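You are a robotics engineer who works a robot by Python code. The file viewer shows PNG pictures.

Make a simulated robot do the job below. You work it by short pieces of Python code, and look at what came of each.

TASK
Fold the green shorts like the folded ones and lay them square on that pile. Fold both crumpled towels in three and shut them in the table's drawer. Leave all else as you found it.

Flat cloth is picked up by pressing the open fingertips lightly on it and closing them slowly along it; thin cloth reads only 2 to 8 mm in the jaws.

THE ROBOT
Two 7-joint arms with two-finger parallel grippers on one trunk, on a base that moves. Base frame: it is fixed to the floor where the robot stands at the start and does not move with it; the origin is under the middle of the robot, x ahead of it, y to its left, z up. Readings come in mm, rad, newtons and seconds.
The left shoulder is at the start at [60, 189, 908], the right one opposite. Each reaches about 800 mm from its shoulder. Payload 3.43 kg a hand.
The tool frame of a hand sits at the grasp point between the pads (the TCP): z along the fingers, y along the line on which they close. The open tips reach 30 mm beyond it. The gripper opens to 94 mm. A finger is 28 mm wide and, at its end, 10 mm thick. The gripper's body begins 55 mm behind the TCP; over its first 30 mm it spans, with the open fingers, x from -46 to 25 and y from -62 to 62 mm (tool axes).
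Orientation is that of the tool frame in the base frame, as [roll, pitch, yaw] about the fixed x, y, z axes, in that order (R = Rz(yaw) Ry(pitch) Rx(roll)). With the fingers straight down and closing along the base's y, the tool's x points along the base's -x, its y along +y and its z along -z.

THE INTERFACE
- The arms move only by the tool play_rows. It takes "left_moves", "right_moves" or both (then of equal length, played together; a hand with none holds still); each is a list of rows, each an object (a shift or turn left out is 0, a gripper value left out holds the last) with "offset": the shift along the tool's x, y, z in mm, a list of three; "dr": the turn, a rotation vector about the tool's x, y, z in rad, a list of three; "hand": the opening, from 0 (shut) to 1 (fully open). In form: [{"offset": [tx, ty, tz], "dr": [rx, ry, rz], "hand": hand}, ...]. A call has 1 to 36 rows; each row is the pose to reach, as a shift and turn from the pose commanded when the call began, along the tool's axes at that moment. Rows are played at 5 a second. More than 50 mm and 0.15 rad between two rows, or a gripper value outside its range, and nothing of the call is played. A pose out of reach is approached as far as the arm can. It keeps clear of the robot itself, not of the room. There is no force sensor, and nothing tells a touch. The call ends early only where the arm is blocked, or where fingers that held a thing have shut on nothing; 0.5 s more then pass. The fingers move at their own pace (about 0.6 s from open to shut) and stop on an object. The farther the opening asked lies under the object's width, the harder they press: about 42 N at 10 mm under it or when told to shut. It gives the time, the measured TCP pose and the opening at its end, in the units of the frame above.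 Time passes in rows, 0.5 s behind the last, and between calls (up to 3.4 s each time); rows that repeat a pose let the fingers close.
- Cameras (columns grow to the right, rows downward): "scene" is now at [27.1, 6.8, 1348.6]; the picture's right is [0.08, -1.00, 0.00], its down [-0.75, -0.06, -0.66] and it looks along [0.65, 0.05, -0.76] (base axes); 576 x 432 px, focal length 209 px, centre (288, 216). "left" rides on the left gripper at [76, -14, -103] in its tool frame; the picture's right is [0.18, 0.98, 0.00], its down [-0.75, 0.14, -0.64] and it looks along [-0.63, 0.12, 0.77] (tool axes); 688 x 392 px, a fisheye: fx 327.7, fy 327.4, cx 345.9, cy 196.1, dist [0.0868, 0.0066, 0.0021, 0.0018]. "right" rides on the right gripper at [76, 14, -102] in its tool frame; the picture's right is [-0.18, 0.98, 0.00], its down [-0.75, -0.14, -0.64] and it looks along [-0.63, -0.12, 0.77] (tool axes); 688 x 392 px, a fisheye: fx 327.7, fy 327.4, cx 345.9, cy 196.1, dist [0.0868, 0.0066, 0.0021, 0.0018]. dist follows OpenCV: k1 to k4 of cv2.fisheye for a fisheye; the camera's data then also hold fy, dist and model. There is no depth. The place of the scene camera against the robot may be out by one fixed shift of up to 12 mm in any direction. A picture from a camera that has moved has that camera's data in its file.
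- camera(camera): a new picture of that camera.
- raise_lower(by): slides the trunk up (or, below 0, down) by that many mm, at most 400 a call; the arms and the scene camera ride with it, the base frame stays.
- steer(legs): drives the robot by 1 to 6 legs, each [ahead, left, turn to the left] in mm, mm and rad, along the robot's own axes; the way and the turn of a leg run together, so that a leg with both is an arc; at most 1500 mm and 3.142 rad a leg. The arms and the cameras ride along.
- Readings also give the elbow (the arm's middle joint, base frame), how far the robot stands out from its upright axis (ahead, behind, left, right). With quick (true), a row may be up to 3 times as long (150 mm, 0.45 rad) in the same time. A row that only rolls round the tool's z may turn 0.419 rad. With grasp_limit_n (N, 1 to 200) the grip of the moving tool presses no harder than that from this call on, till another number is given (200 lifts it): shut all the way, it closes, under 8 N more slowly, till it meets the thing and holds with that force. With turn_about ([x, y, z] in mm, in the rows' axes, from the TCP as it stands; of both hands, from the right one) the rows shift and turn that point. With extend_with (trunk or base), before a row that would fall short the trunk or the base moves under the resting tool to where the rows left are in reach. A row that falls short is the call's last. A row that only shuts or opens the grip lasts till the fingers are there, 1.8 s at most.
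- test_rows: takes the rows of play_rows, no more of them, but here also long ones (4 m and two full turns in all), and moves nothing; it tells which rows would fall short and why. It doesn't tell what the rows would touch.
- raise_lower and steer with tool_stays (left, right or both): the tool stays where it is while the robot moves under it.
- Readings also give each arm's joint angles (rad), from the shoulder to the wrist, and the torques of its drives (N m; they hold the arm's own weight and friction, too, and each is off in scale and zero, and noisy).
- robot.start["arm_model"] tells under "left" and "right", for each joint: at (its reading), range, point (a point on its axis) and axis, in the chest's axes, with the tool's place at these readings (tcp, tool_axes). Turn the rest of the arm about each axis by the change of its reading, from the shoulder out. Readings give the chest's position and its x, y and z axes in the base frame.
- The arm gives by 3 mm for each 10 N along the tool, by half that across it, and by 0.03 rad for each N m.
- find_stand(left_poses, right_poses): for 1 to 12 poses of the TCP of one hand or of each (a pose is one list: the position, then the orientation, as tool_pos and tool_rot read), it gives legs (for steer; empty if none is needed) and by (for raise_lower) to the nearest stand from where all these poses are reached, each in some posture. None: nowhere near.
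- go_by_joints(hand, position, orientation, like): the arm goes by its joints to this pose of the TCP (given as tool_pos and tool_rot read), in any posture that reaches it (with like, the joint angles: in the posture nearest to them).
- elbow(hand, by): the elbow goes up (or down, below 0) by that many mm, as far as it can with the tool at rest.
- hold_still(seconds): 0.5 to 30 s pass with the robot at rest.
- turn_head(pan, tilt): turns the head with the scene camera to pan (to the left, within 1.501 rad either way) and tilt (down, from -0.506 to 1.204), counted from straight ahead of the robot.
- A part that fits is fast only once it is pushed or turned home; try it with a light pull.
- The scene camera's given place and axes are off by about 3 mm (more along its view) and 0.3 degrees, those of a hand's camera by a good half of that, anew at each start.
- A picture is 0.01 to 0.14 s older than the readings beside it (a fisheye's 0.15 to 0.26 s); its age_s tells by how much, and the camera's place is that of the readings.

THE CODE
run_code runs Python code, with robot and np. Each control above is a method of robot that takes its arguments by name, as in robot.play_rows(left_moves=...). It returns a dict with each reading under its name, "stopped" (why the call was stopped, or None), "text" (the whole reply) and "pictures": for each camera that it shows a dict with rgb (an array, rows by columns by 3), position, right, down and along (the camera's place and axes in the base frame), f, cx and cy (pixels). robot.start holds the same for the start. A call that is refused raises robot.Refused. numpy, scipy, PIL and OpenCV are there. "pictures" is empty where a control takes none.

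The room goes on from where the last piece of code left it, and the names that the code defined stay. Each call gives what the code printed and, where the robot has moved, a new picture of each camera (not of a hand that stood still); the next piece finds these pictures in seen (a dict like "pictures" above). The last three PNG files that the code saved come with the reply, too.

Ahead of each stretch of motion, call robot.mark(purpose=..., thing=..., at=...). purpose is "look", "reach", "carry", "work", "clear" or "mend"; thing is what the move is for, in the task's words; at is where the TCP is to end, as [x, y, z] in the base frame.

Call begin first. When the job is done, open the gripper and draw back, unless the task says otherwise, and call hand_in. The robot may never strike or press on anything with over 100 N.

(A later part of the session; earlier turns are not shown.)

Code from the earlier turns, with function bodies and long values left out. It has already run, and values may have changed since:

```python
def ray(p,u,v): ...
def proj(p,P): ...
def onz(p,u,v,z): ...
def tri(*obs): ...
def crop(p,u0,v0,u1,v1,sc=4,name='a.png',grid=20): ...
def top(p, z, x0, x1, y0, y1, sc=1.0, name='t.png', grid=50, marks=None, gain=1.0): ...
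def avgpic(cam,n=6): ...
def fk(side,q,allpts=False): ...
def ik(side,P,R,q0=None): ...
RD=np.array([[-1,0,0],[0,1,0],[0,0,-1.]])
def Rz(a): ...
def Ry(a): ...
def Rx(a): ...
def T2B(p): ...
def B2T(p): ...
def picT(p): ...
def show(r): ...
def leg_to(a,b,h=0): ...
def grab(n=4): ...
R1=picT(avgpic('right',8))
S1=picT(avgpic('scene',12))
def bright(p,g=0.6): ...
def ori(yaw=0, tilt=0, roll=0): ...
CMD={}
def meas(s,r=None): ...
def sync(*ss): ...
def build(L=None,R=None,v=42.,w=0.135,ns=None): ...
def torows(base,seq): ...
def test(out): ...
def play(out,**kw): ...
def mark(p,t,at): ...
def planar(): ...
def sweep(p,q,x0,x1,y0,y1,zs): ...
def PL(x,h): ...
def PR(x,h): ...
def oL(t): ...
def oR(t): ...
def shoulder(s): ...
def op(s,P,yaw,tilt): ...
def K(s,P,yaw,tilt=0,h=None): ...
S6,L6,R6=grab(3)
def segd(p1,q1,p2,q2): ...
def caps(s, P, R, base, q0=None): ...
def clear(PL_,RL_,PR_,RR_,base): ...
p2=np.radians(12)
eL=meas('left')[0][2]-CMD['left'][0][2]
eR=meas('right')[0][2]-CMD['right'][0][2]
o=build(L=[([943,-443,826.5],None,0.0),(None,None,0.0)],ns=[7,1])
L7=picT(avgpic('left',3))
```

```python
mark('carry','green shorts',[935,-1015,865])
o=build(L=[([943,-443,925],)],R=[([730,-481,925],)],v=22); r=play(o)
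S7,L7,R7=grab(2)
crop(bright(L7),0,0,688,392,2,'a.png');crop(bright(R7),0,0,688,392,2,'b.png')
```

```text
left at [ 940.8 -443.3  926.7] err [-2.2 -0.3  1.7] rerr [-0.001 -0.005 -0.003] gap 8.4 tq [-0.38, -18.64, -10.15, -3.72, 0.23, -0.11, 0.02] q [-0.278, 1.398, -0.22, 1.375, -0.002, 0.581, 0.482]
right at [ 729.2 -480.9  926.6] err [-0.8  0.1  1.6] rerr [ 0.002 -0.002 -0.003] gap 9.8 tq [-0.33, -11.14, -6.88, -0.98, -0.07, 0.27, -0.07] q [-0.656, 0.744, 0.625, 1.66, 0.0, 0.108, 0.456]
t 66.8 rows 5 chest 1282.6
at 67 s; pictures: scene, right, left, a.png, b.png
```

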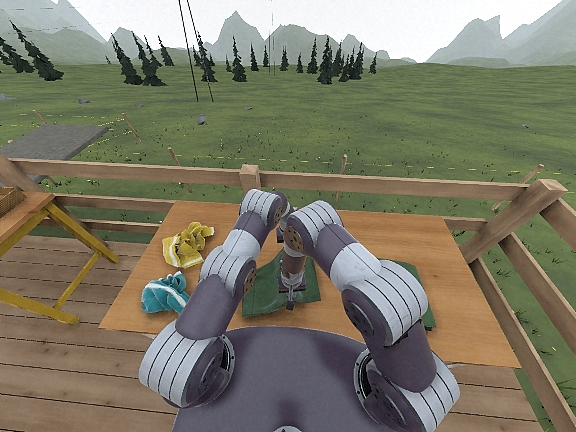

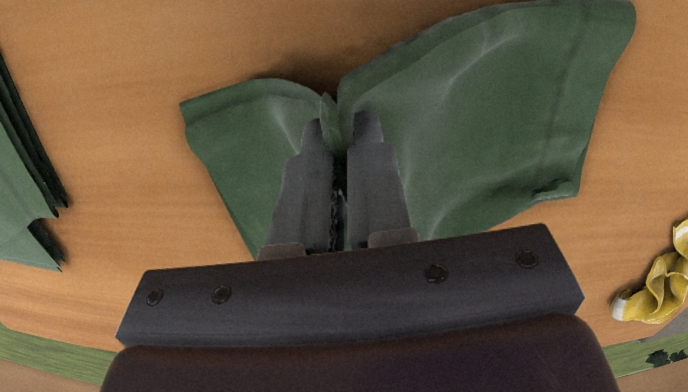

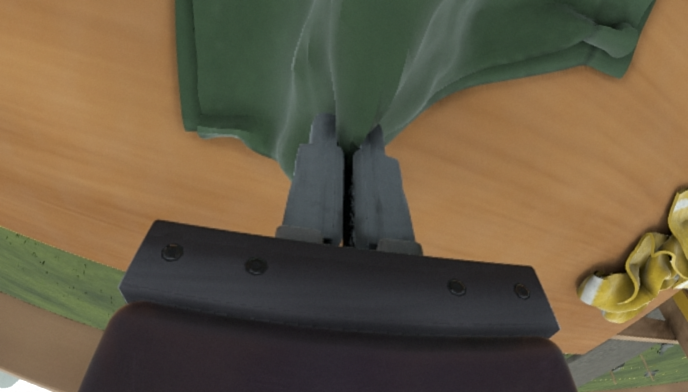

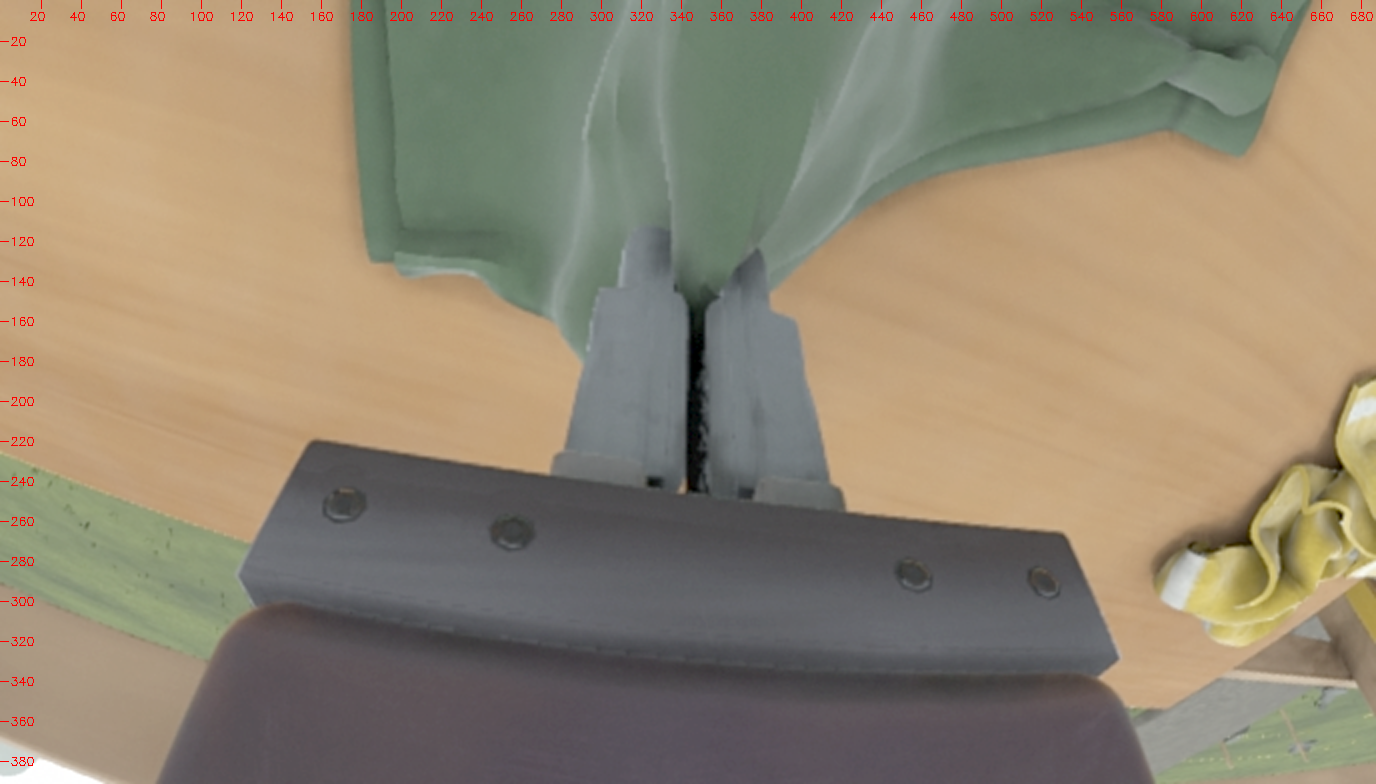

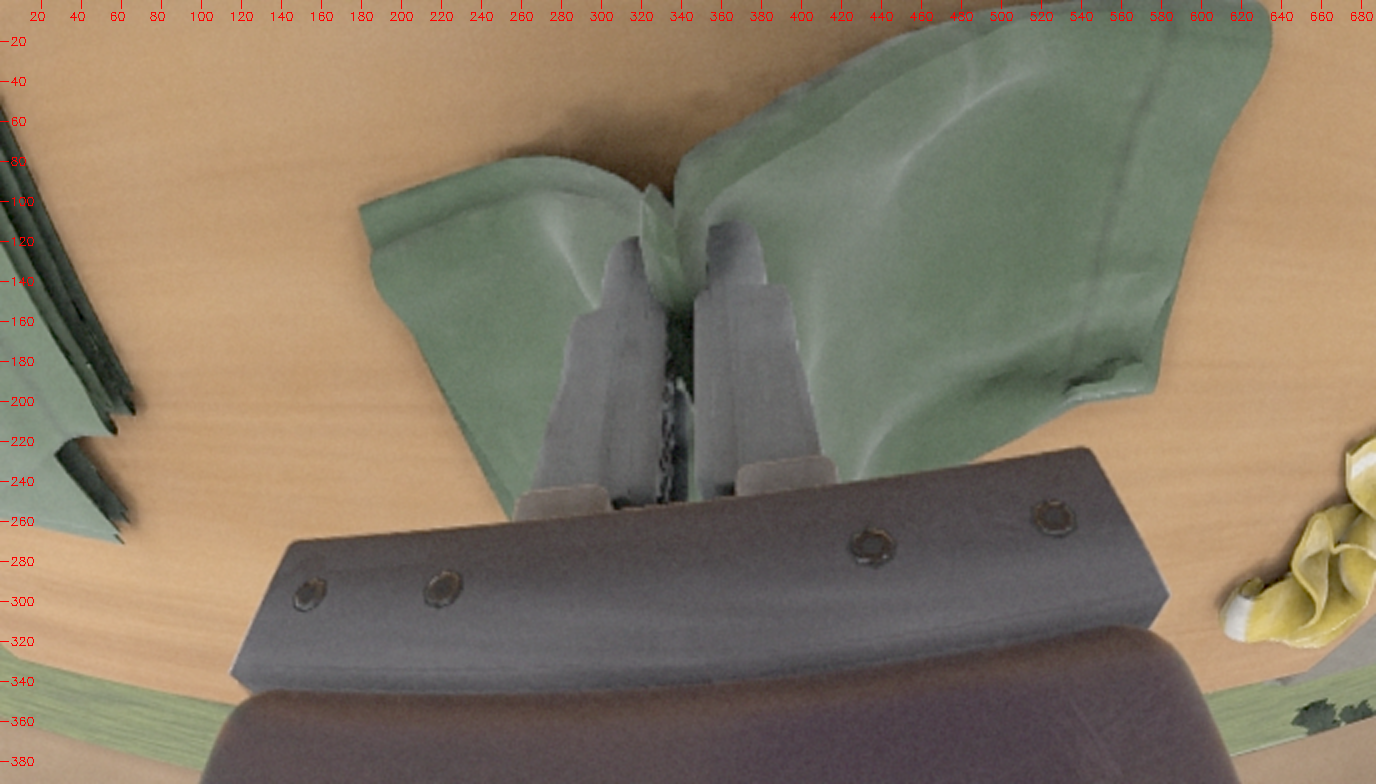

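```python
print('waist far corner top',tri((R6,84,223.5),(R7,58,217)))
print('hem far corner top',tri((R6,84,276),(R7,62,271)))
for z in(815,820,825,830):
    print(z,'R1 nl,nr,fr',[onz(R1,*uv,z)[:2].round() for uv in[(181,21),(30.5,91.5),(124,227)]],'R6',[onz(R6,*uv,z)[:2].round() for uv in[(84,223.5),(84,276)]])
    print('   S1',[onz(S1,*uv,z)[:2].round() for uv in[(382,307),(463.5,311.5),(434,245),(372.5,258.5),(386.5,236.3)]])
print(tri((R6,84,223.5),(S1,372.5,258.5)),tri((R6,84,276),(S1,386.5,236.3)))
print('knot',onz(R1,85.5,210.5,799),onz(S1,457.5,256,799))
```

```text
waist far corner top (array([ 855.1, -781.5,  827.8]), [0.7, 0.7])
hem far corner top (array([ 967.8, -860.5,  820.4]), [0.2, 0.2])
815 R1 nl,nr,fr [array([ 670., -794.]), array([  679., -1066.]), array([  946., -1061.])] R6 [array([ 867., -798.]), array([ 976., -869.])]
   S1 [array([ 683., -790.]), array([  691., -1057.]), array([  953., -1058.]), array([ 868., -792.]), array([ 982., -871.])]
820 R1 nl,nr,fr [array([ 670., -792.]), array([  678., -1060.]), array([  942., -1054.])] R6 [array([ 862., -791.]), array([ 968., -861.])]
   S1 [array([ 682., -788.]), array([  689., -1054.]), array([  950., -1054.]), array([ 865., -790.]), array([ 979., -869.])]
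825 R1 nl,nr,fr [array([ 669., -789.]), array([  678., -1053.]), array([  938., -1048.])] R6 [array([ 857., -784.]), array([ 961., -853.])]
   S1 [array([ 680., -786.]), array([  687., -1050.]), array([  946., -1050.]), array([ 862., -788.]), array([ 975., -866.])]
830 R1 nl,nr,fr [array([ 669., -786.]), array([  678., -1047.]), array([  934., -1042.])] R6 [array([ 852., -778.]), array([ 953., -844.])]
   S1 [array([ 678., -784.]), array([  685., -1046.]), array([  943., -1046.]), array([ 859., -786.]), array([ 971., -863.])]
(array([ 862.7, -789.6,  821.3]), [1.7, 1.7]) (array([ 981.8, -873. ,  812.8]), [2.1, 2.1])
knot [  908.36843672 -1144.89860531   799.        ] [  917.76458732 -1145.6016099    799.        ]
at 67 s; pictures: none, as the robot has not moved
```

```python
print(clear([925,-420,1135],Rz(p2)@ori(0,.1),[712,-458,1135],Rz(p2)@RD,(400,-495,0,1282)))
o=build(L=[K('left',[928,-428,1135],p2,0.12)],R=[K('right',[715,-466,1135],p2,0.0)],v=30)
t=test(o)
if 'every row' in t['text']:
    r=play(o)
    r=robot.steer(legs=[leg_to(400,-755,-0.18)]); show(r); sync()
    S8,L8,R8=grab(2)
```

```text
(43, np.float64(0.0), np.float64(0.0), array([-0.07,  0.74]), array([0. , 0.6]))
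rows 8 every row is in reach
left at [ 925.  -429.  1136.2] err [-3.  -1.   1.2] rerr [ 0.007 -0.001 -0.002] gap 8.0 tq [-0.79, -16.09, -10.11, -4.66, 0.09, -0.43, 0.08] q [-0.26, 0.836, -0.25, 1.745, -0.01, 0.689, 0.468]
right at [ 713.8 -466.2 1136.2] err [-1.2 -0.2  1.2] rerr [ 0.    -0.002 -0.005] gap 9.8 tq [0.03, -8.09, -7.59, -3.48, 0.1, 0.36, -0.11] q [-0.719, 0.211, 0.412, 1.927, -0.002, 0.59, 0.52]
t 69.0 rows 8 chest 1282.5
left T [ 929.4 -786.3 1136.5] rot [-3.093, 0.108, -2.953] gap 8.0 q [-0.26, 0.834, -0.25, 1.747, -0.01, 0.691, 0.469]
right T [ 715.4 -783.5 1135.7] rot [-3.14, 0.002, -2.958] gap 9.8 q [-0.719, 0.211, 0.412, 1.929, -0.002, 0.588, 0.522]
t 71.1 base T [ 405.1 -757.1] -0.181 chest z 1282.4 stopped None
at 72 s; pictures: scene, right, left
```

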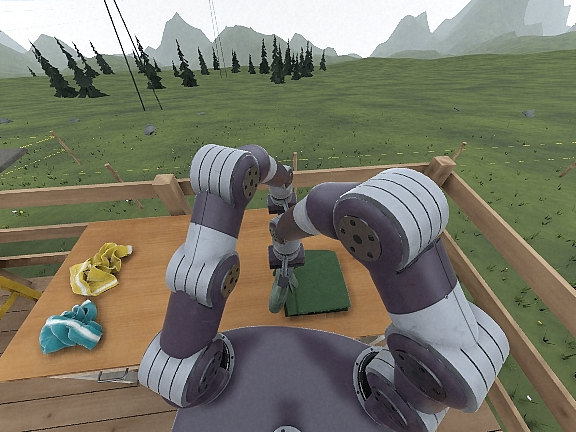

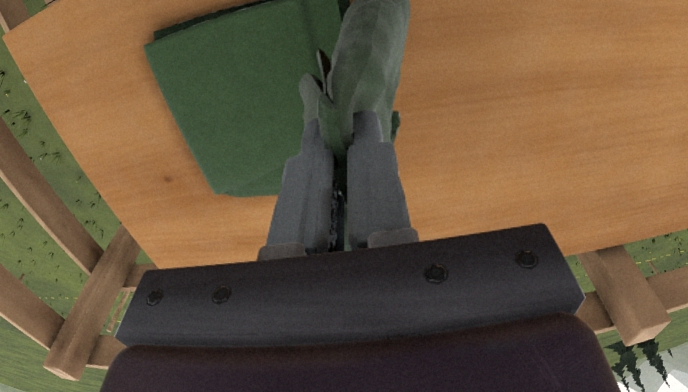

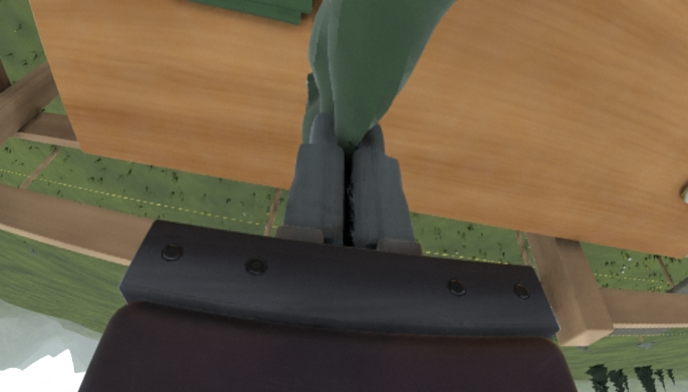

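```python
S8=picT(avgpic('scene',6))
crop(bright(S8),240,220,370,340,8,'a.png',10)
top(bright(R8),823,600,1050,-1200,-650,2,'b.png',50)
top(bright(S8),823,600,1050,-1200,-650,2,'c.png',50)
print(onz(R8,138,179,799),onz(R8,145,45,823),onz(R8,216,194,823))
print(tri((R8,145,45),(R1,30.5,91.5)),tri((R8,216,194),(R1,124,227)),tri((R8,138,179),(R1,85.5,210.5)))
```

```text
[  896.95111727 -1207.44475602   799.        ] [  678.41126491 -1050.70896913   823.        ] [  940.68959018 -1049.40148484   823.        ]
(array([  677.6, -1045.2,   831.2]), [0.0, 0.0]) (array([  937.9, -1047.4,   825.8]), [0.6, 0.6]) (array([  995.3, -1352.6,   653.8]), [11.7, 11.7])
at 76 s; pictures: a.png, b.png, c.png
```

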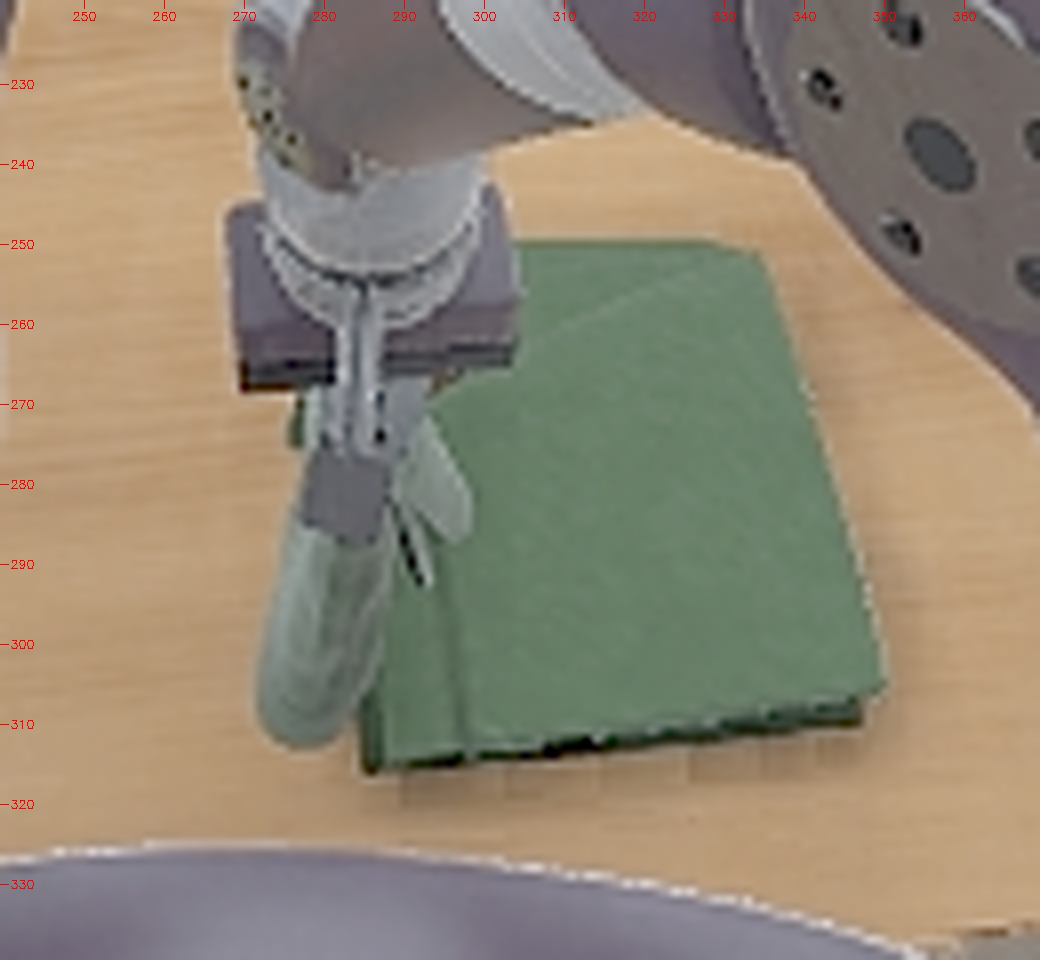

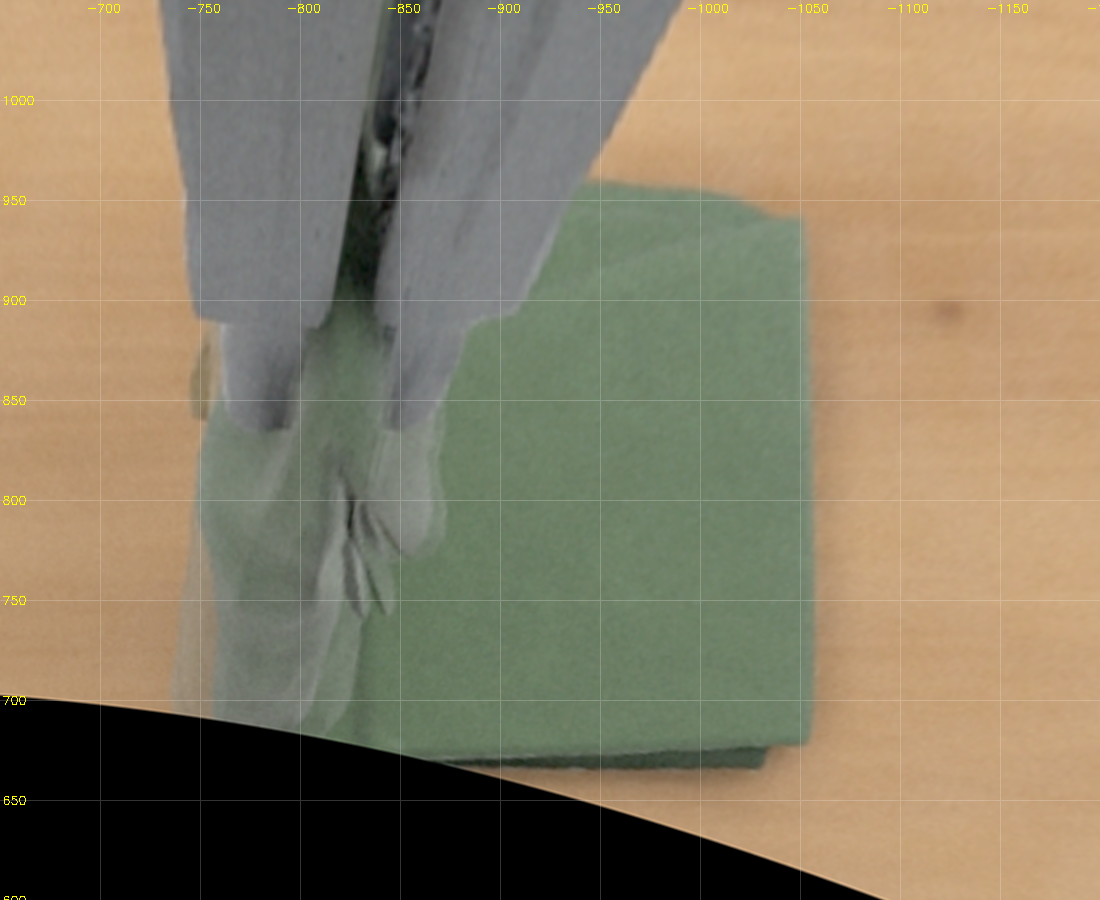

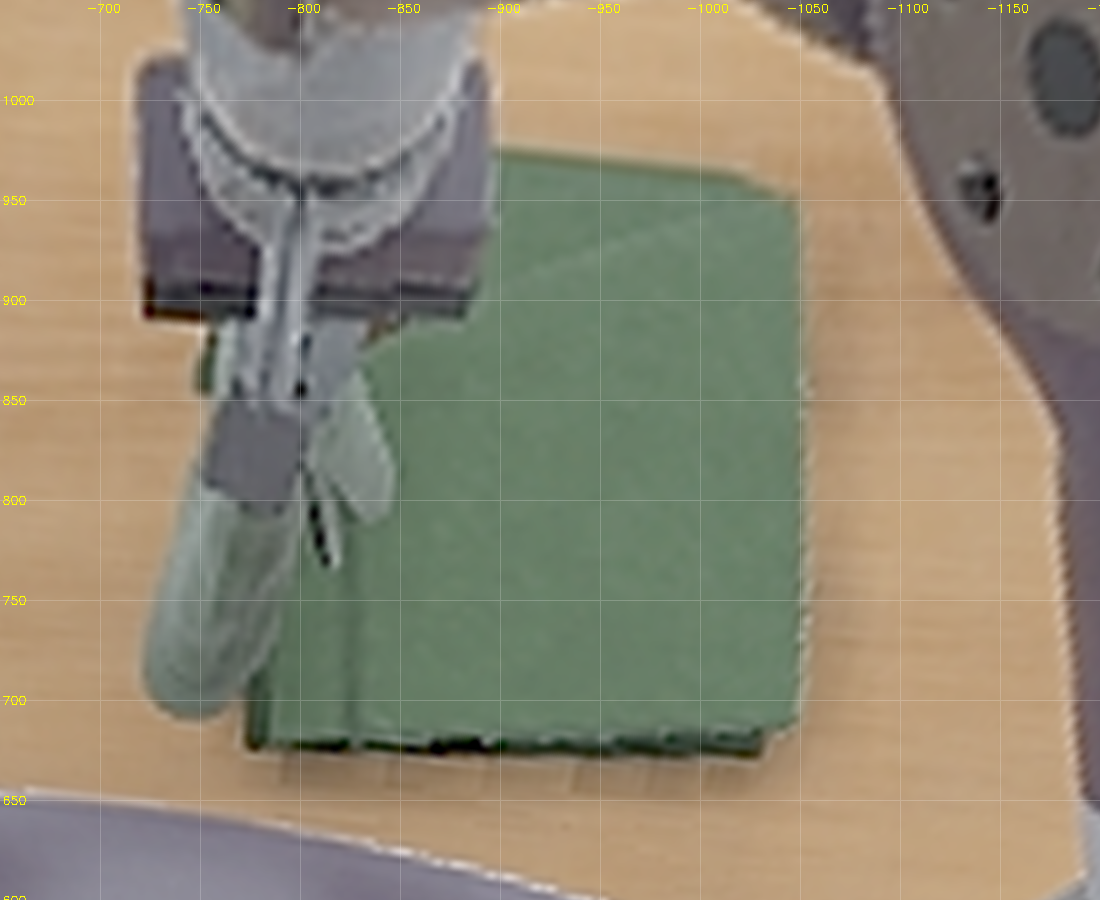

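```python
def Kt(s,tip,yaw,tilt=0,h=None):
    Q=op(s,tip,yaw,tilt); return (np.array(tip,float)-30*Q[:,2],Q,h)
def tip(s):
    P,Q=meas(s); return P+30*Q[:,2]
print(tip('left'),tip('right'))
path=[(-783,252),(-830,211),(-900,146),(-968,76),(-1015,20)]
Lk=[Kt('left',[922,b,827+h],0.0,t) for (b,h),t in zip(path,(.1,.1,.13,.2,.26))]
Rk=[Kt('right',[705,b,827+h],0.0,t) for (b,h),t in zip(path,(0,0,0,0,0))]
o=build(L=Lk,R=Rk,v=24)
t=test(o)
if 'every row' in t['text']:
    r=play(o)
    S9,L9,R9=grab(3)
    top(bright(S9),840,600,1050,-1200,-650,2,'c.png',50)
```

```text
[ 932.68282172 -787.71974357 1106.70999541] [ 715.47324756 -783.56652041 1105.70009805]
rows 18 every row is in reach
left at [  916.2 -1012.4   875.9] err [-0.4 -2.9 -0.1] rerr [ 0.004 -0.001  0.   ] gap 8.0 tq [-0.46, -19.61, -10.32, -3.82, 0.28, -0.32, 0.04] q [-0.609, 1.766, -0.22, 0.719, -0.007, 0.618, 0.798]
right at [  704.2 -1018.6   876.7] err [-0.8 -3.6 -0.3] rerr [ 0.002 -0.002 -0.005] gap 9.8 tq [0.14, -9.25, -5.89, -0.76, -0.1, 0.15, -0.03] q [0.033, 0.628, 1.098, 1.401, 0.141, 0.012, -0.353]
t 80.5 rows 18 chest 1282.6
at 81 s; pictures: scene, right, left, c.png
```

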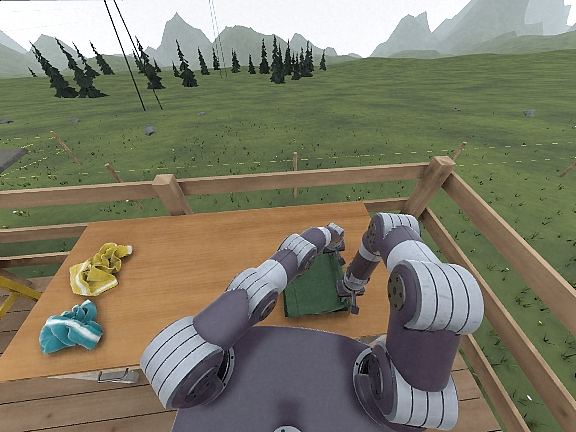

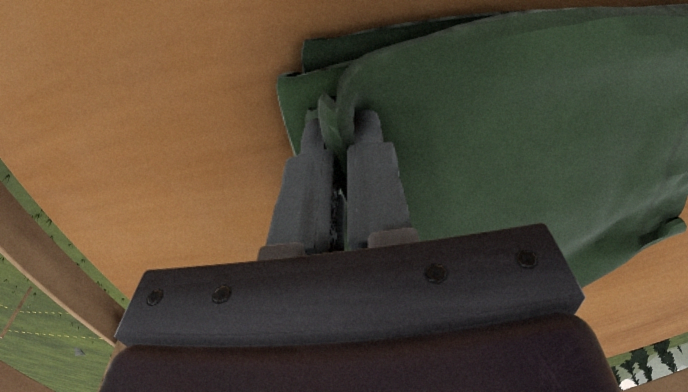

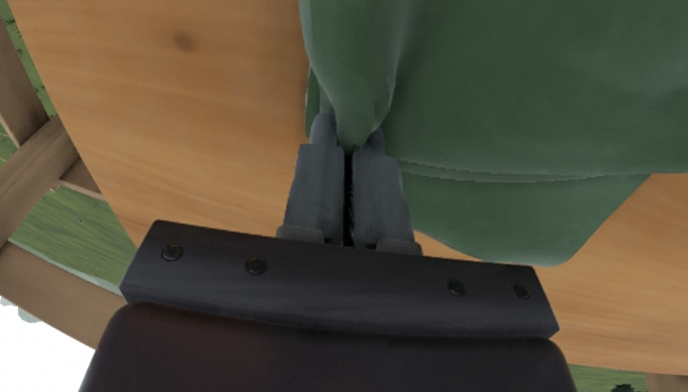

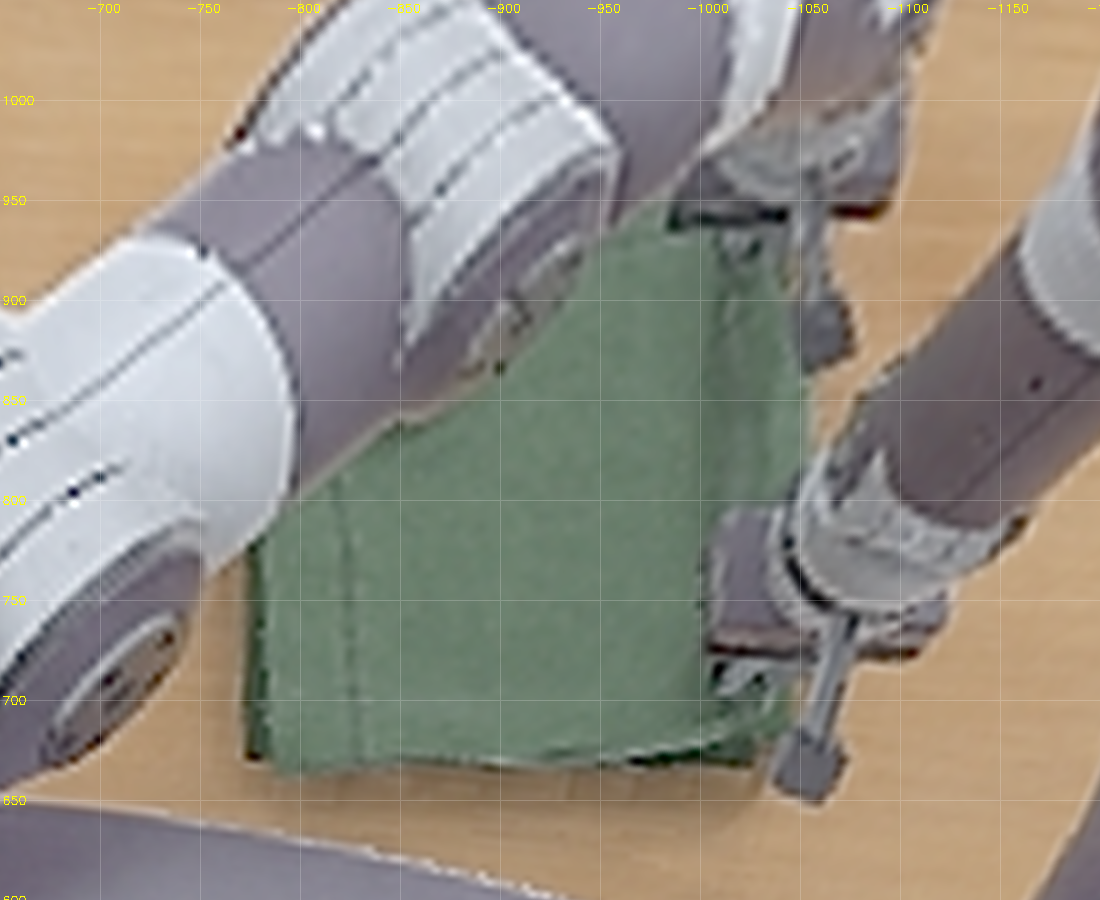

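```python
print(onz(L9,568,263,832),onz(L9,648,175,832))
mark('clear','green shorts',[900,-1000,990])
Lk=[Kt('left',[923,-1032,850],0.0,.27,0.5),Kt('left',[923,-1040,885],0.0,.28,0.6),Kt('left',[890,-960,985],0.0,.15,0.7)]
Rk=[Kt('right',[706,-1032,850],0.0,0,0.5),Kt('right',[706,-1040,885],0.0,0,0.6),Kt('right',[680,-1020,985],0.0,0,0.7)]
o=build(L=Lk,R=Rk,v=30,ns=[3,2,3])
t=test(o)
if 'every row' in t['text']:
    r=play(o)
    S9,L9,R9=grab(3)
    top(bright(S9),840,600,1050,-1200,-650,2,'c.png',50)
    top(bright(R9),840,600,1050,-1200,-650,2,'b.png',50)
    top(bright(L9),840,600,1050,-1200,-650,2,'a.png',50)
```

```text
[ 982.54617042 -844.86999993  832.        ] [ 893.38606778 -858.02692674  832.        ]
rows 10 every row is in reach
left at [ 886.3 -959.4 1013.7] err [-0.5 -2.4 -1. ] rerr [ 0.001 -0.003 -0.002] gap 66.8 tq [-0.98, -18.61, -9.88, -3.24, 0.28, -0.21, 0.04] q [-0.579, 1.189, -0.164, 1.384, -0.003, 0.579, 0.763]
right at [  678.9 -1022.9  1014.4] err [-1.1 -2.9 -0.6] rerr [ 0.007 -0.004 -0.004] gap 66.8 tq [-0.31, -7.0, -7.35, -1.65, -0.12, 0.07, -0.05] q [0.073, 0.122, 0.984, 1.854, 0.04, 0.178, -0.293]
t 83.8 rows 10 chest 1282.6
at 84 s; pictures: scene, right, left, c.png, b.png, a.png
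```

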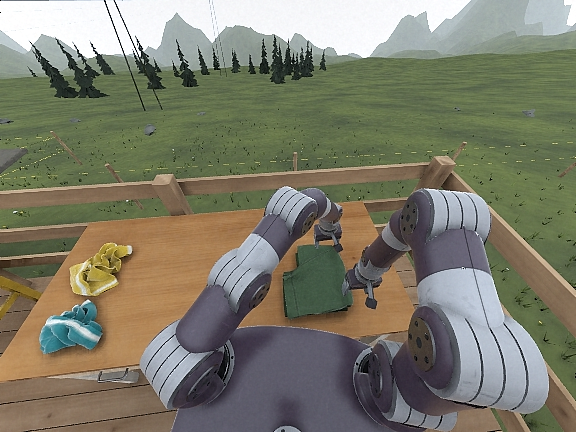

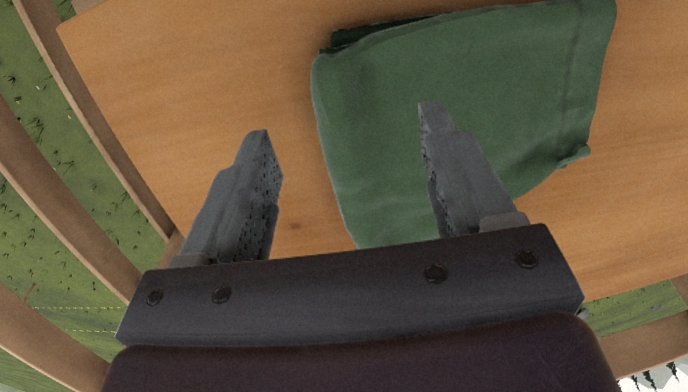

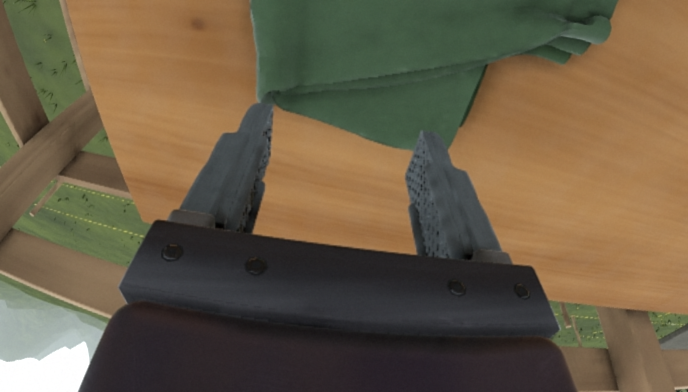

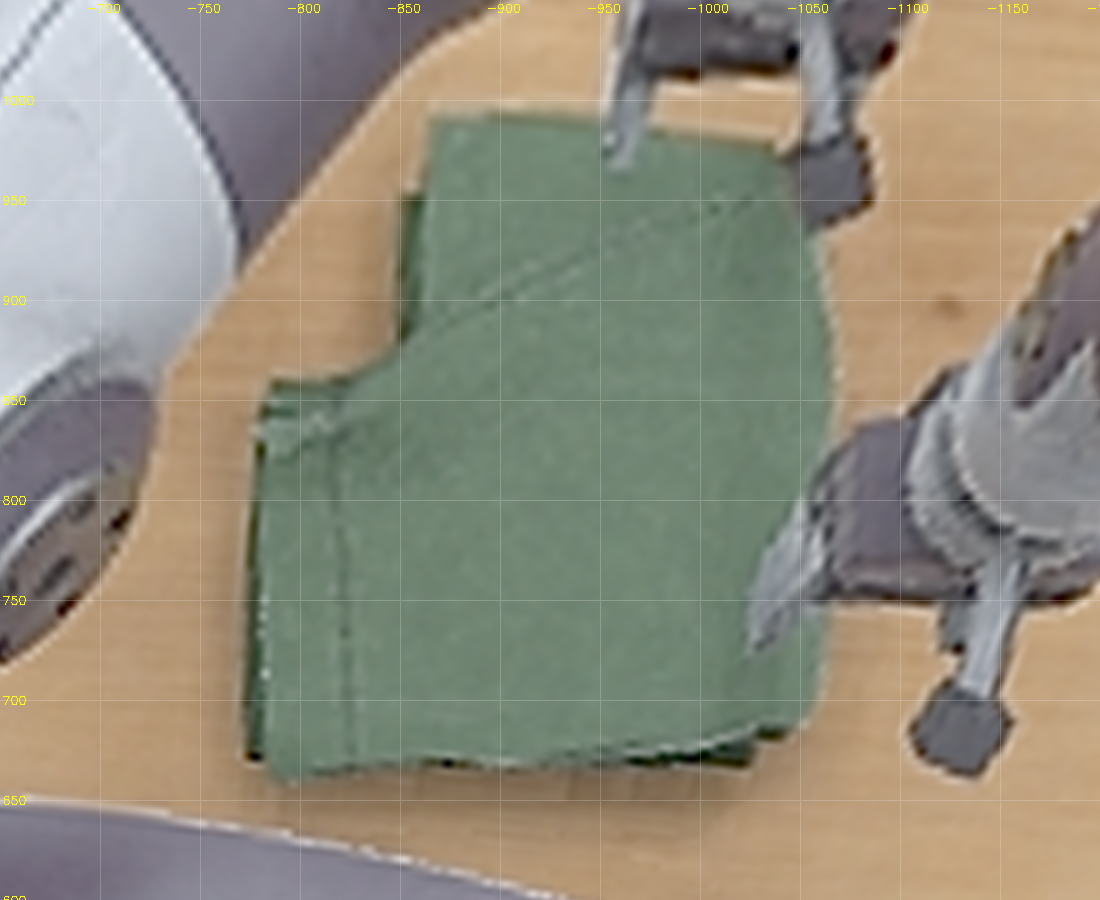

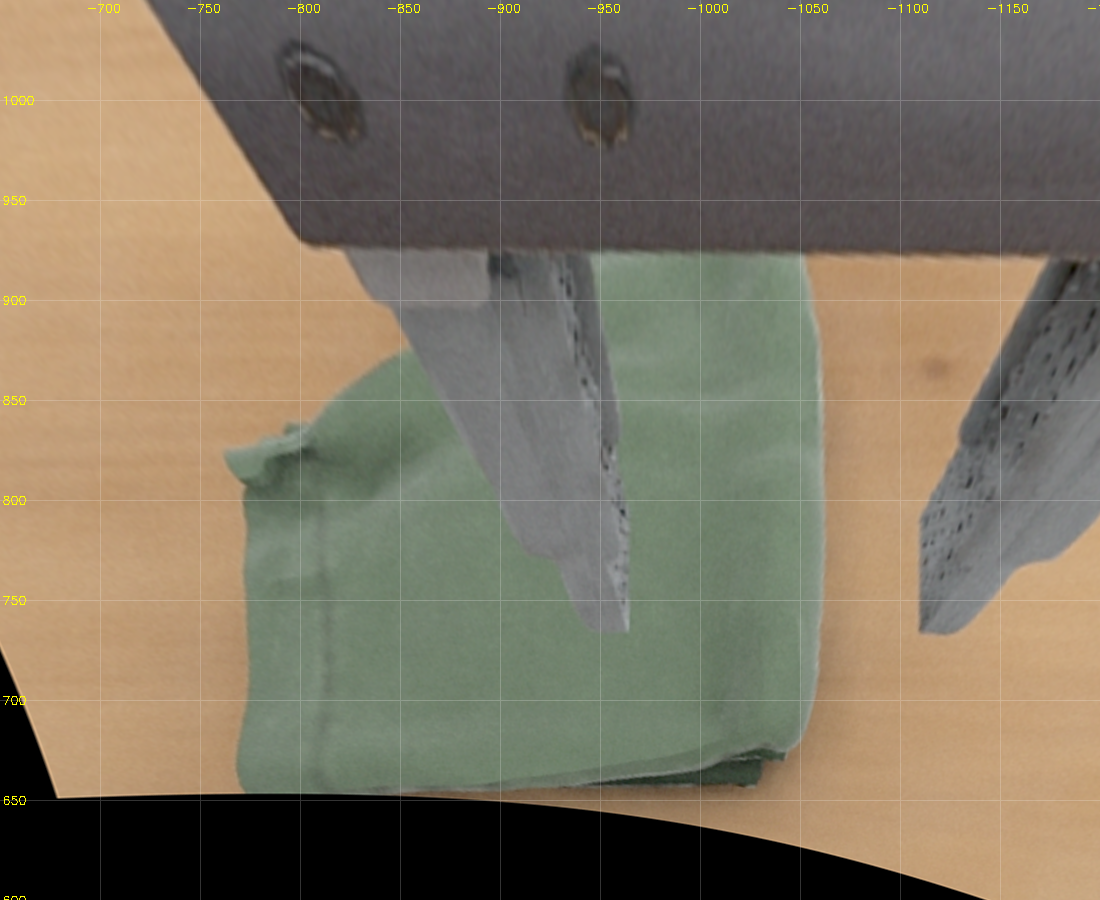

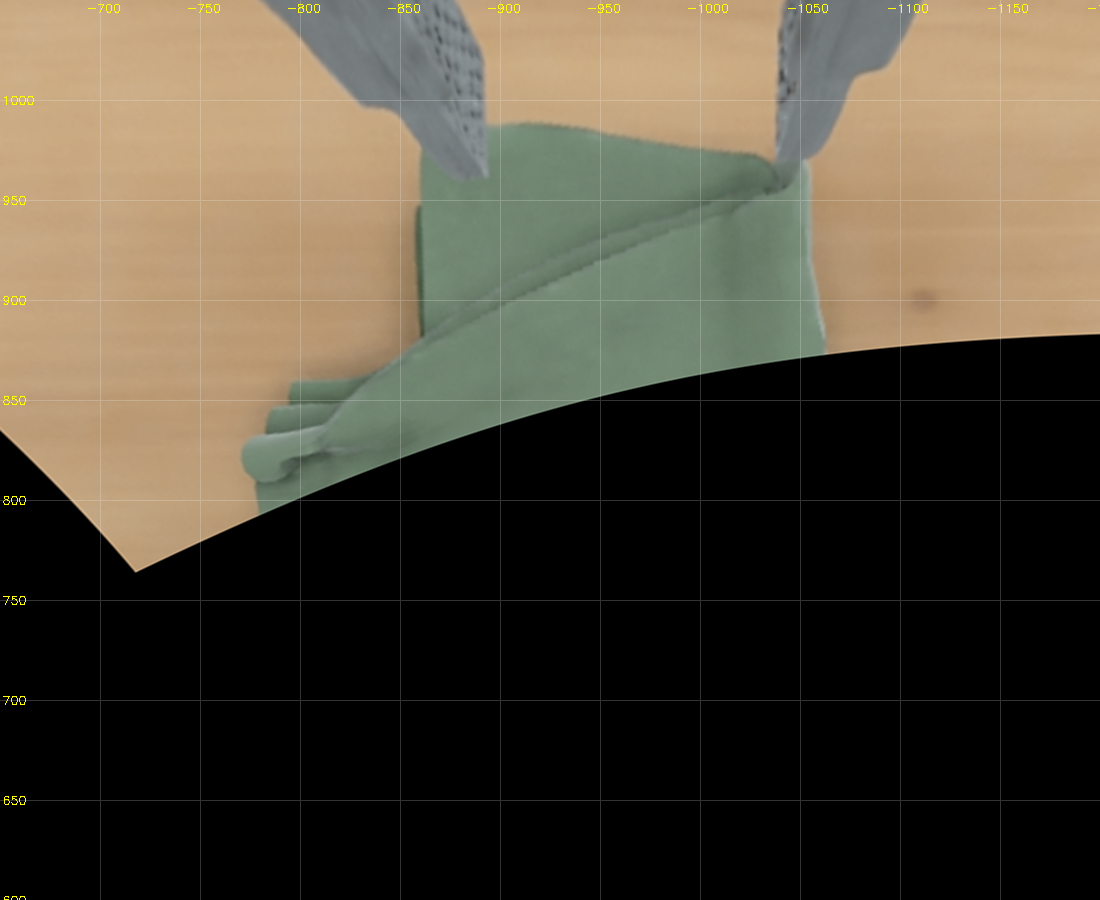

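```python
crop(bright(R9),520,100,640,200,8,'a.png',10);crop(bright(L9),510,0,640,90,8,'b.png',10)
crop(bright(S9),270,235,365,330,10,'c.png',10)
print(tri((R9,589,151),(L9,609,30)))
```

```text
(array([ 816.5, -770.7,  842.4]), [3.1, 3.1])
at 84 s; pictures: a.png, b.png, c.png
```

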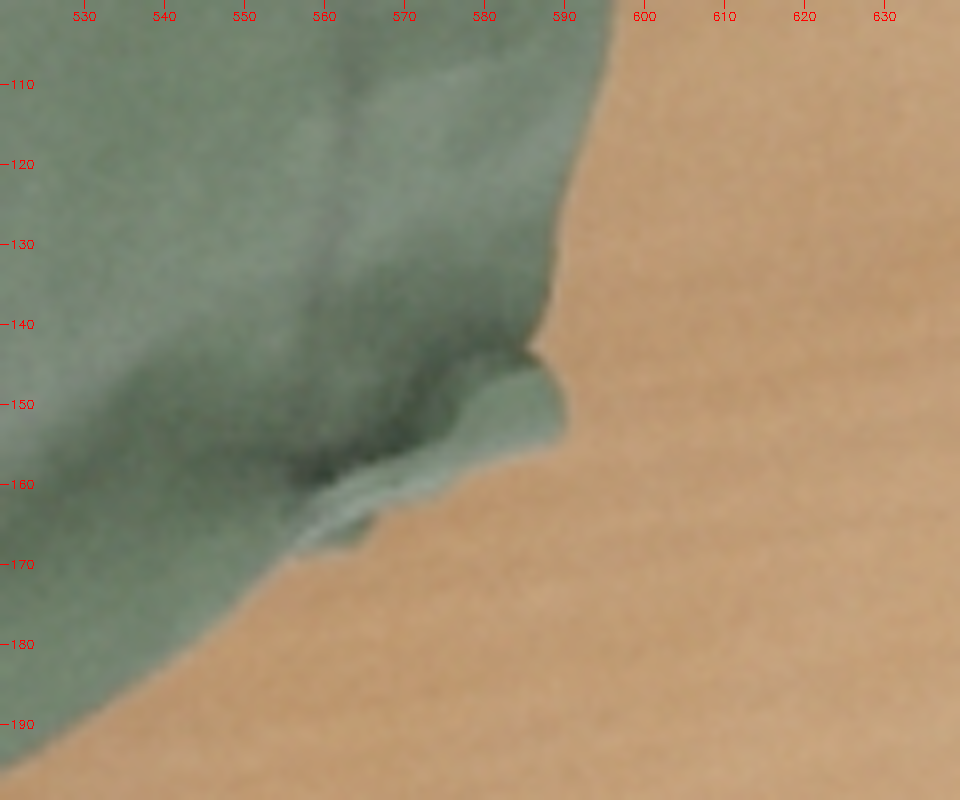

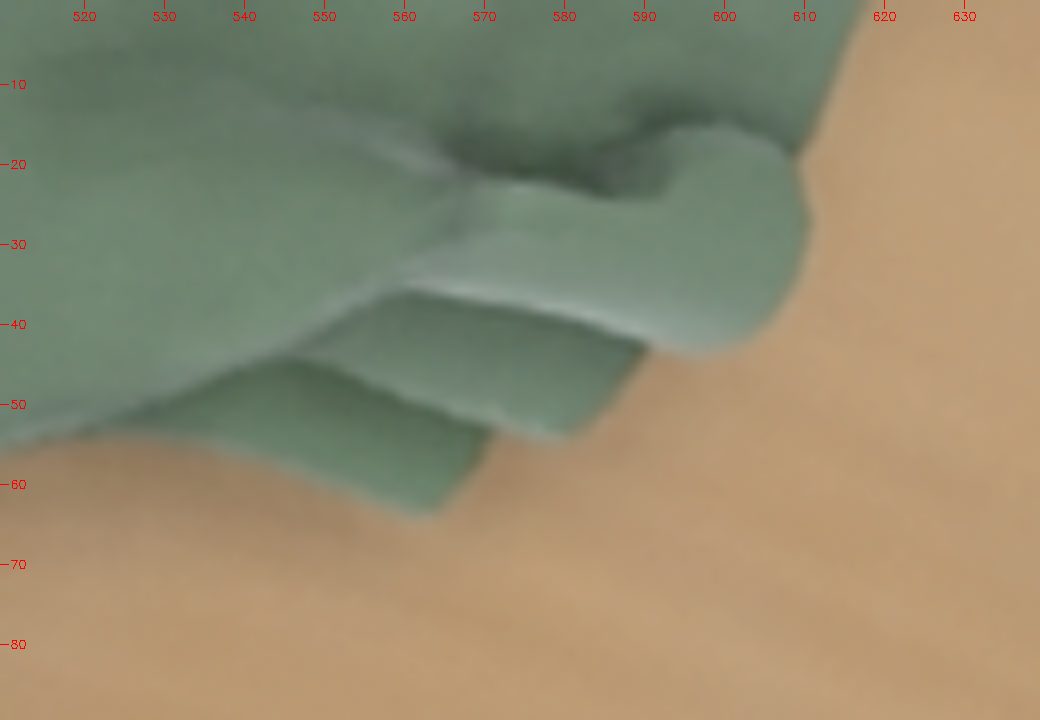

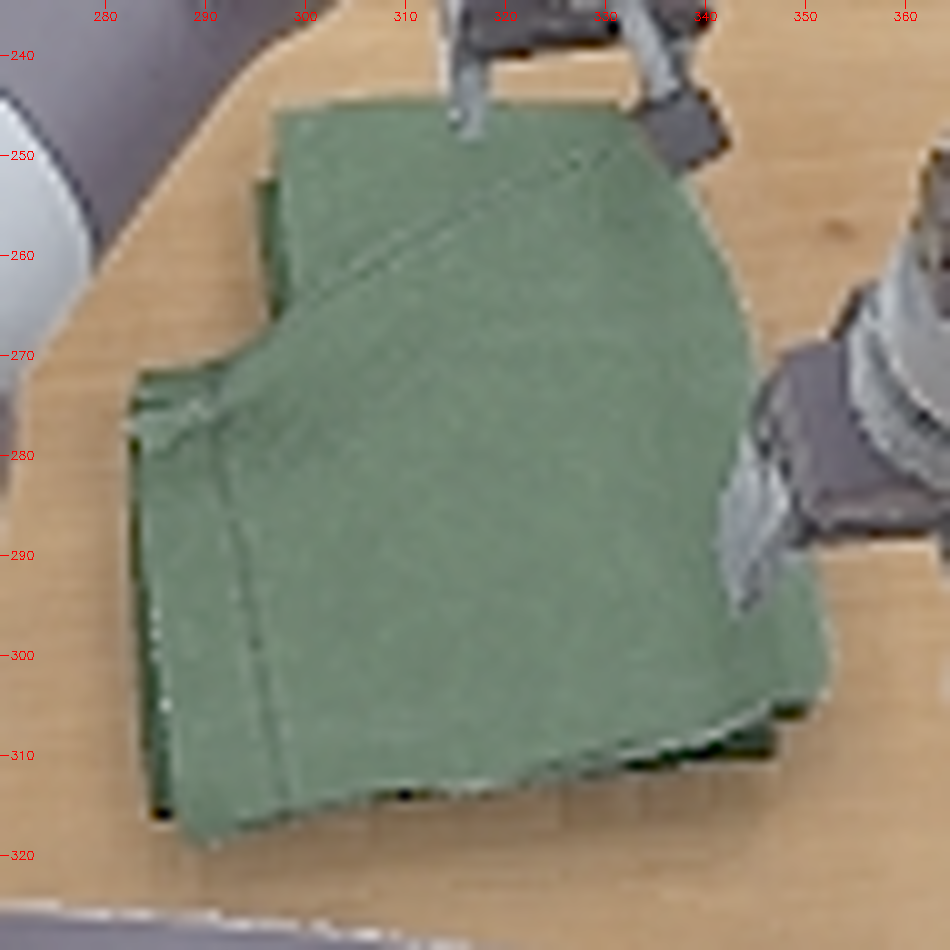

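```python
mark('work','green shorts',[860,-793,868])
Lk=[Kt('left',[780,-805,885],0.0,0,0.1),Kt('left',[790,-793,840],0.0,0,0.08),Kt('left',[825,-793,837],0.0,0),Kt('left',[858,-793,836],0.0,0),Kt('left',[872,-785,880],0.0,0),Kt('left',[850,-700,990],-0.1,0,0.5)]
o=build(L=Lk,v=36,ns=[0,2,3,3,2,0])
t=test(o)
if 'every row' in t['text']:
    r=play(o)
    S9,L9,R9=grab(3)
    crop(bright(R9),500,80,660,220,6,'a.png',10);crop(bright(S9),270,235,365,330,10,'c.png',10)
```

```text
rows 21 every row is in reach
left at [ 849.2 -701.8 1020.8] err [-0.8 -1.8  0.8] rerr [ 0.004 -0.     0.001] gap 46.5 tq [-1.15, -13.79, -7.75, -1.81, 0.19, 0.06, 0.08] q [-0.134, 0.784, 0.073, 1.967, -0.01, 0.316, 0.23]
t 89.1 rows 21 chest 1282.6
at 89 s; pictures: scene, left, a.png, c.png
```

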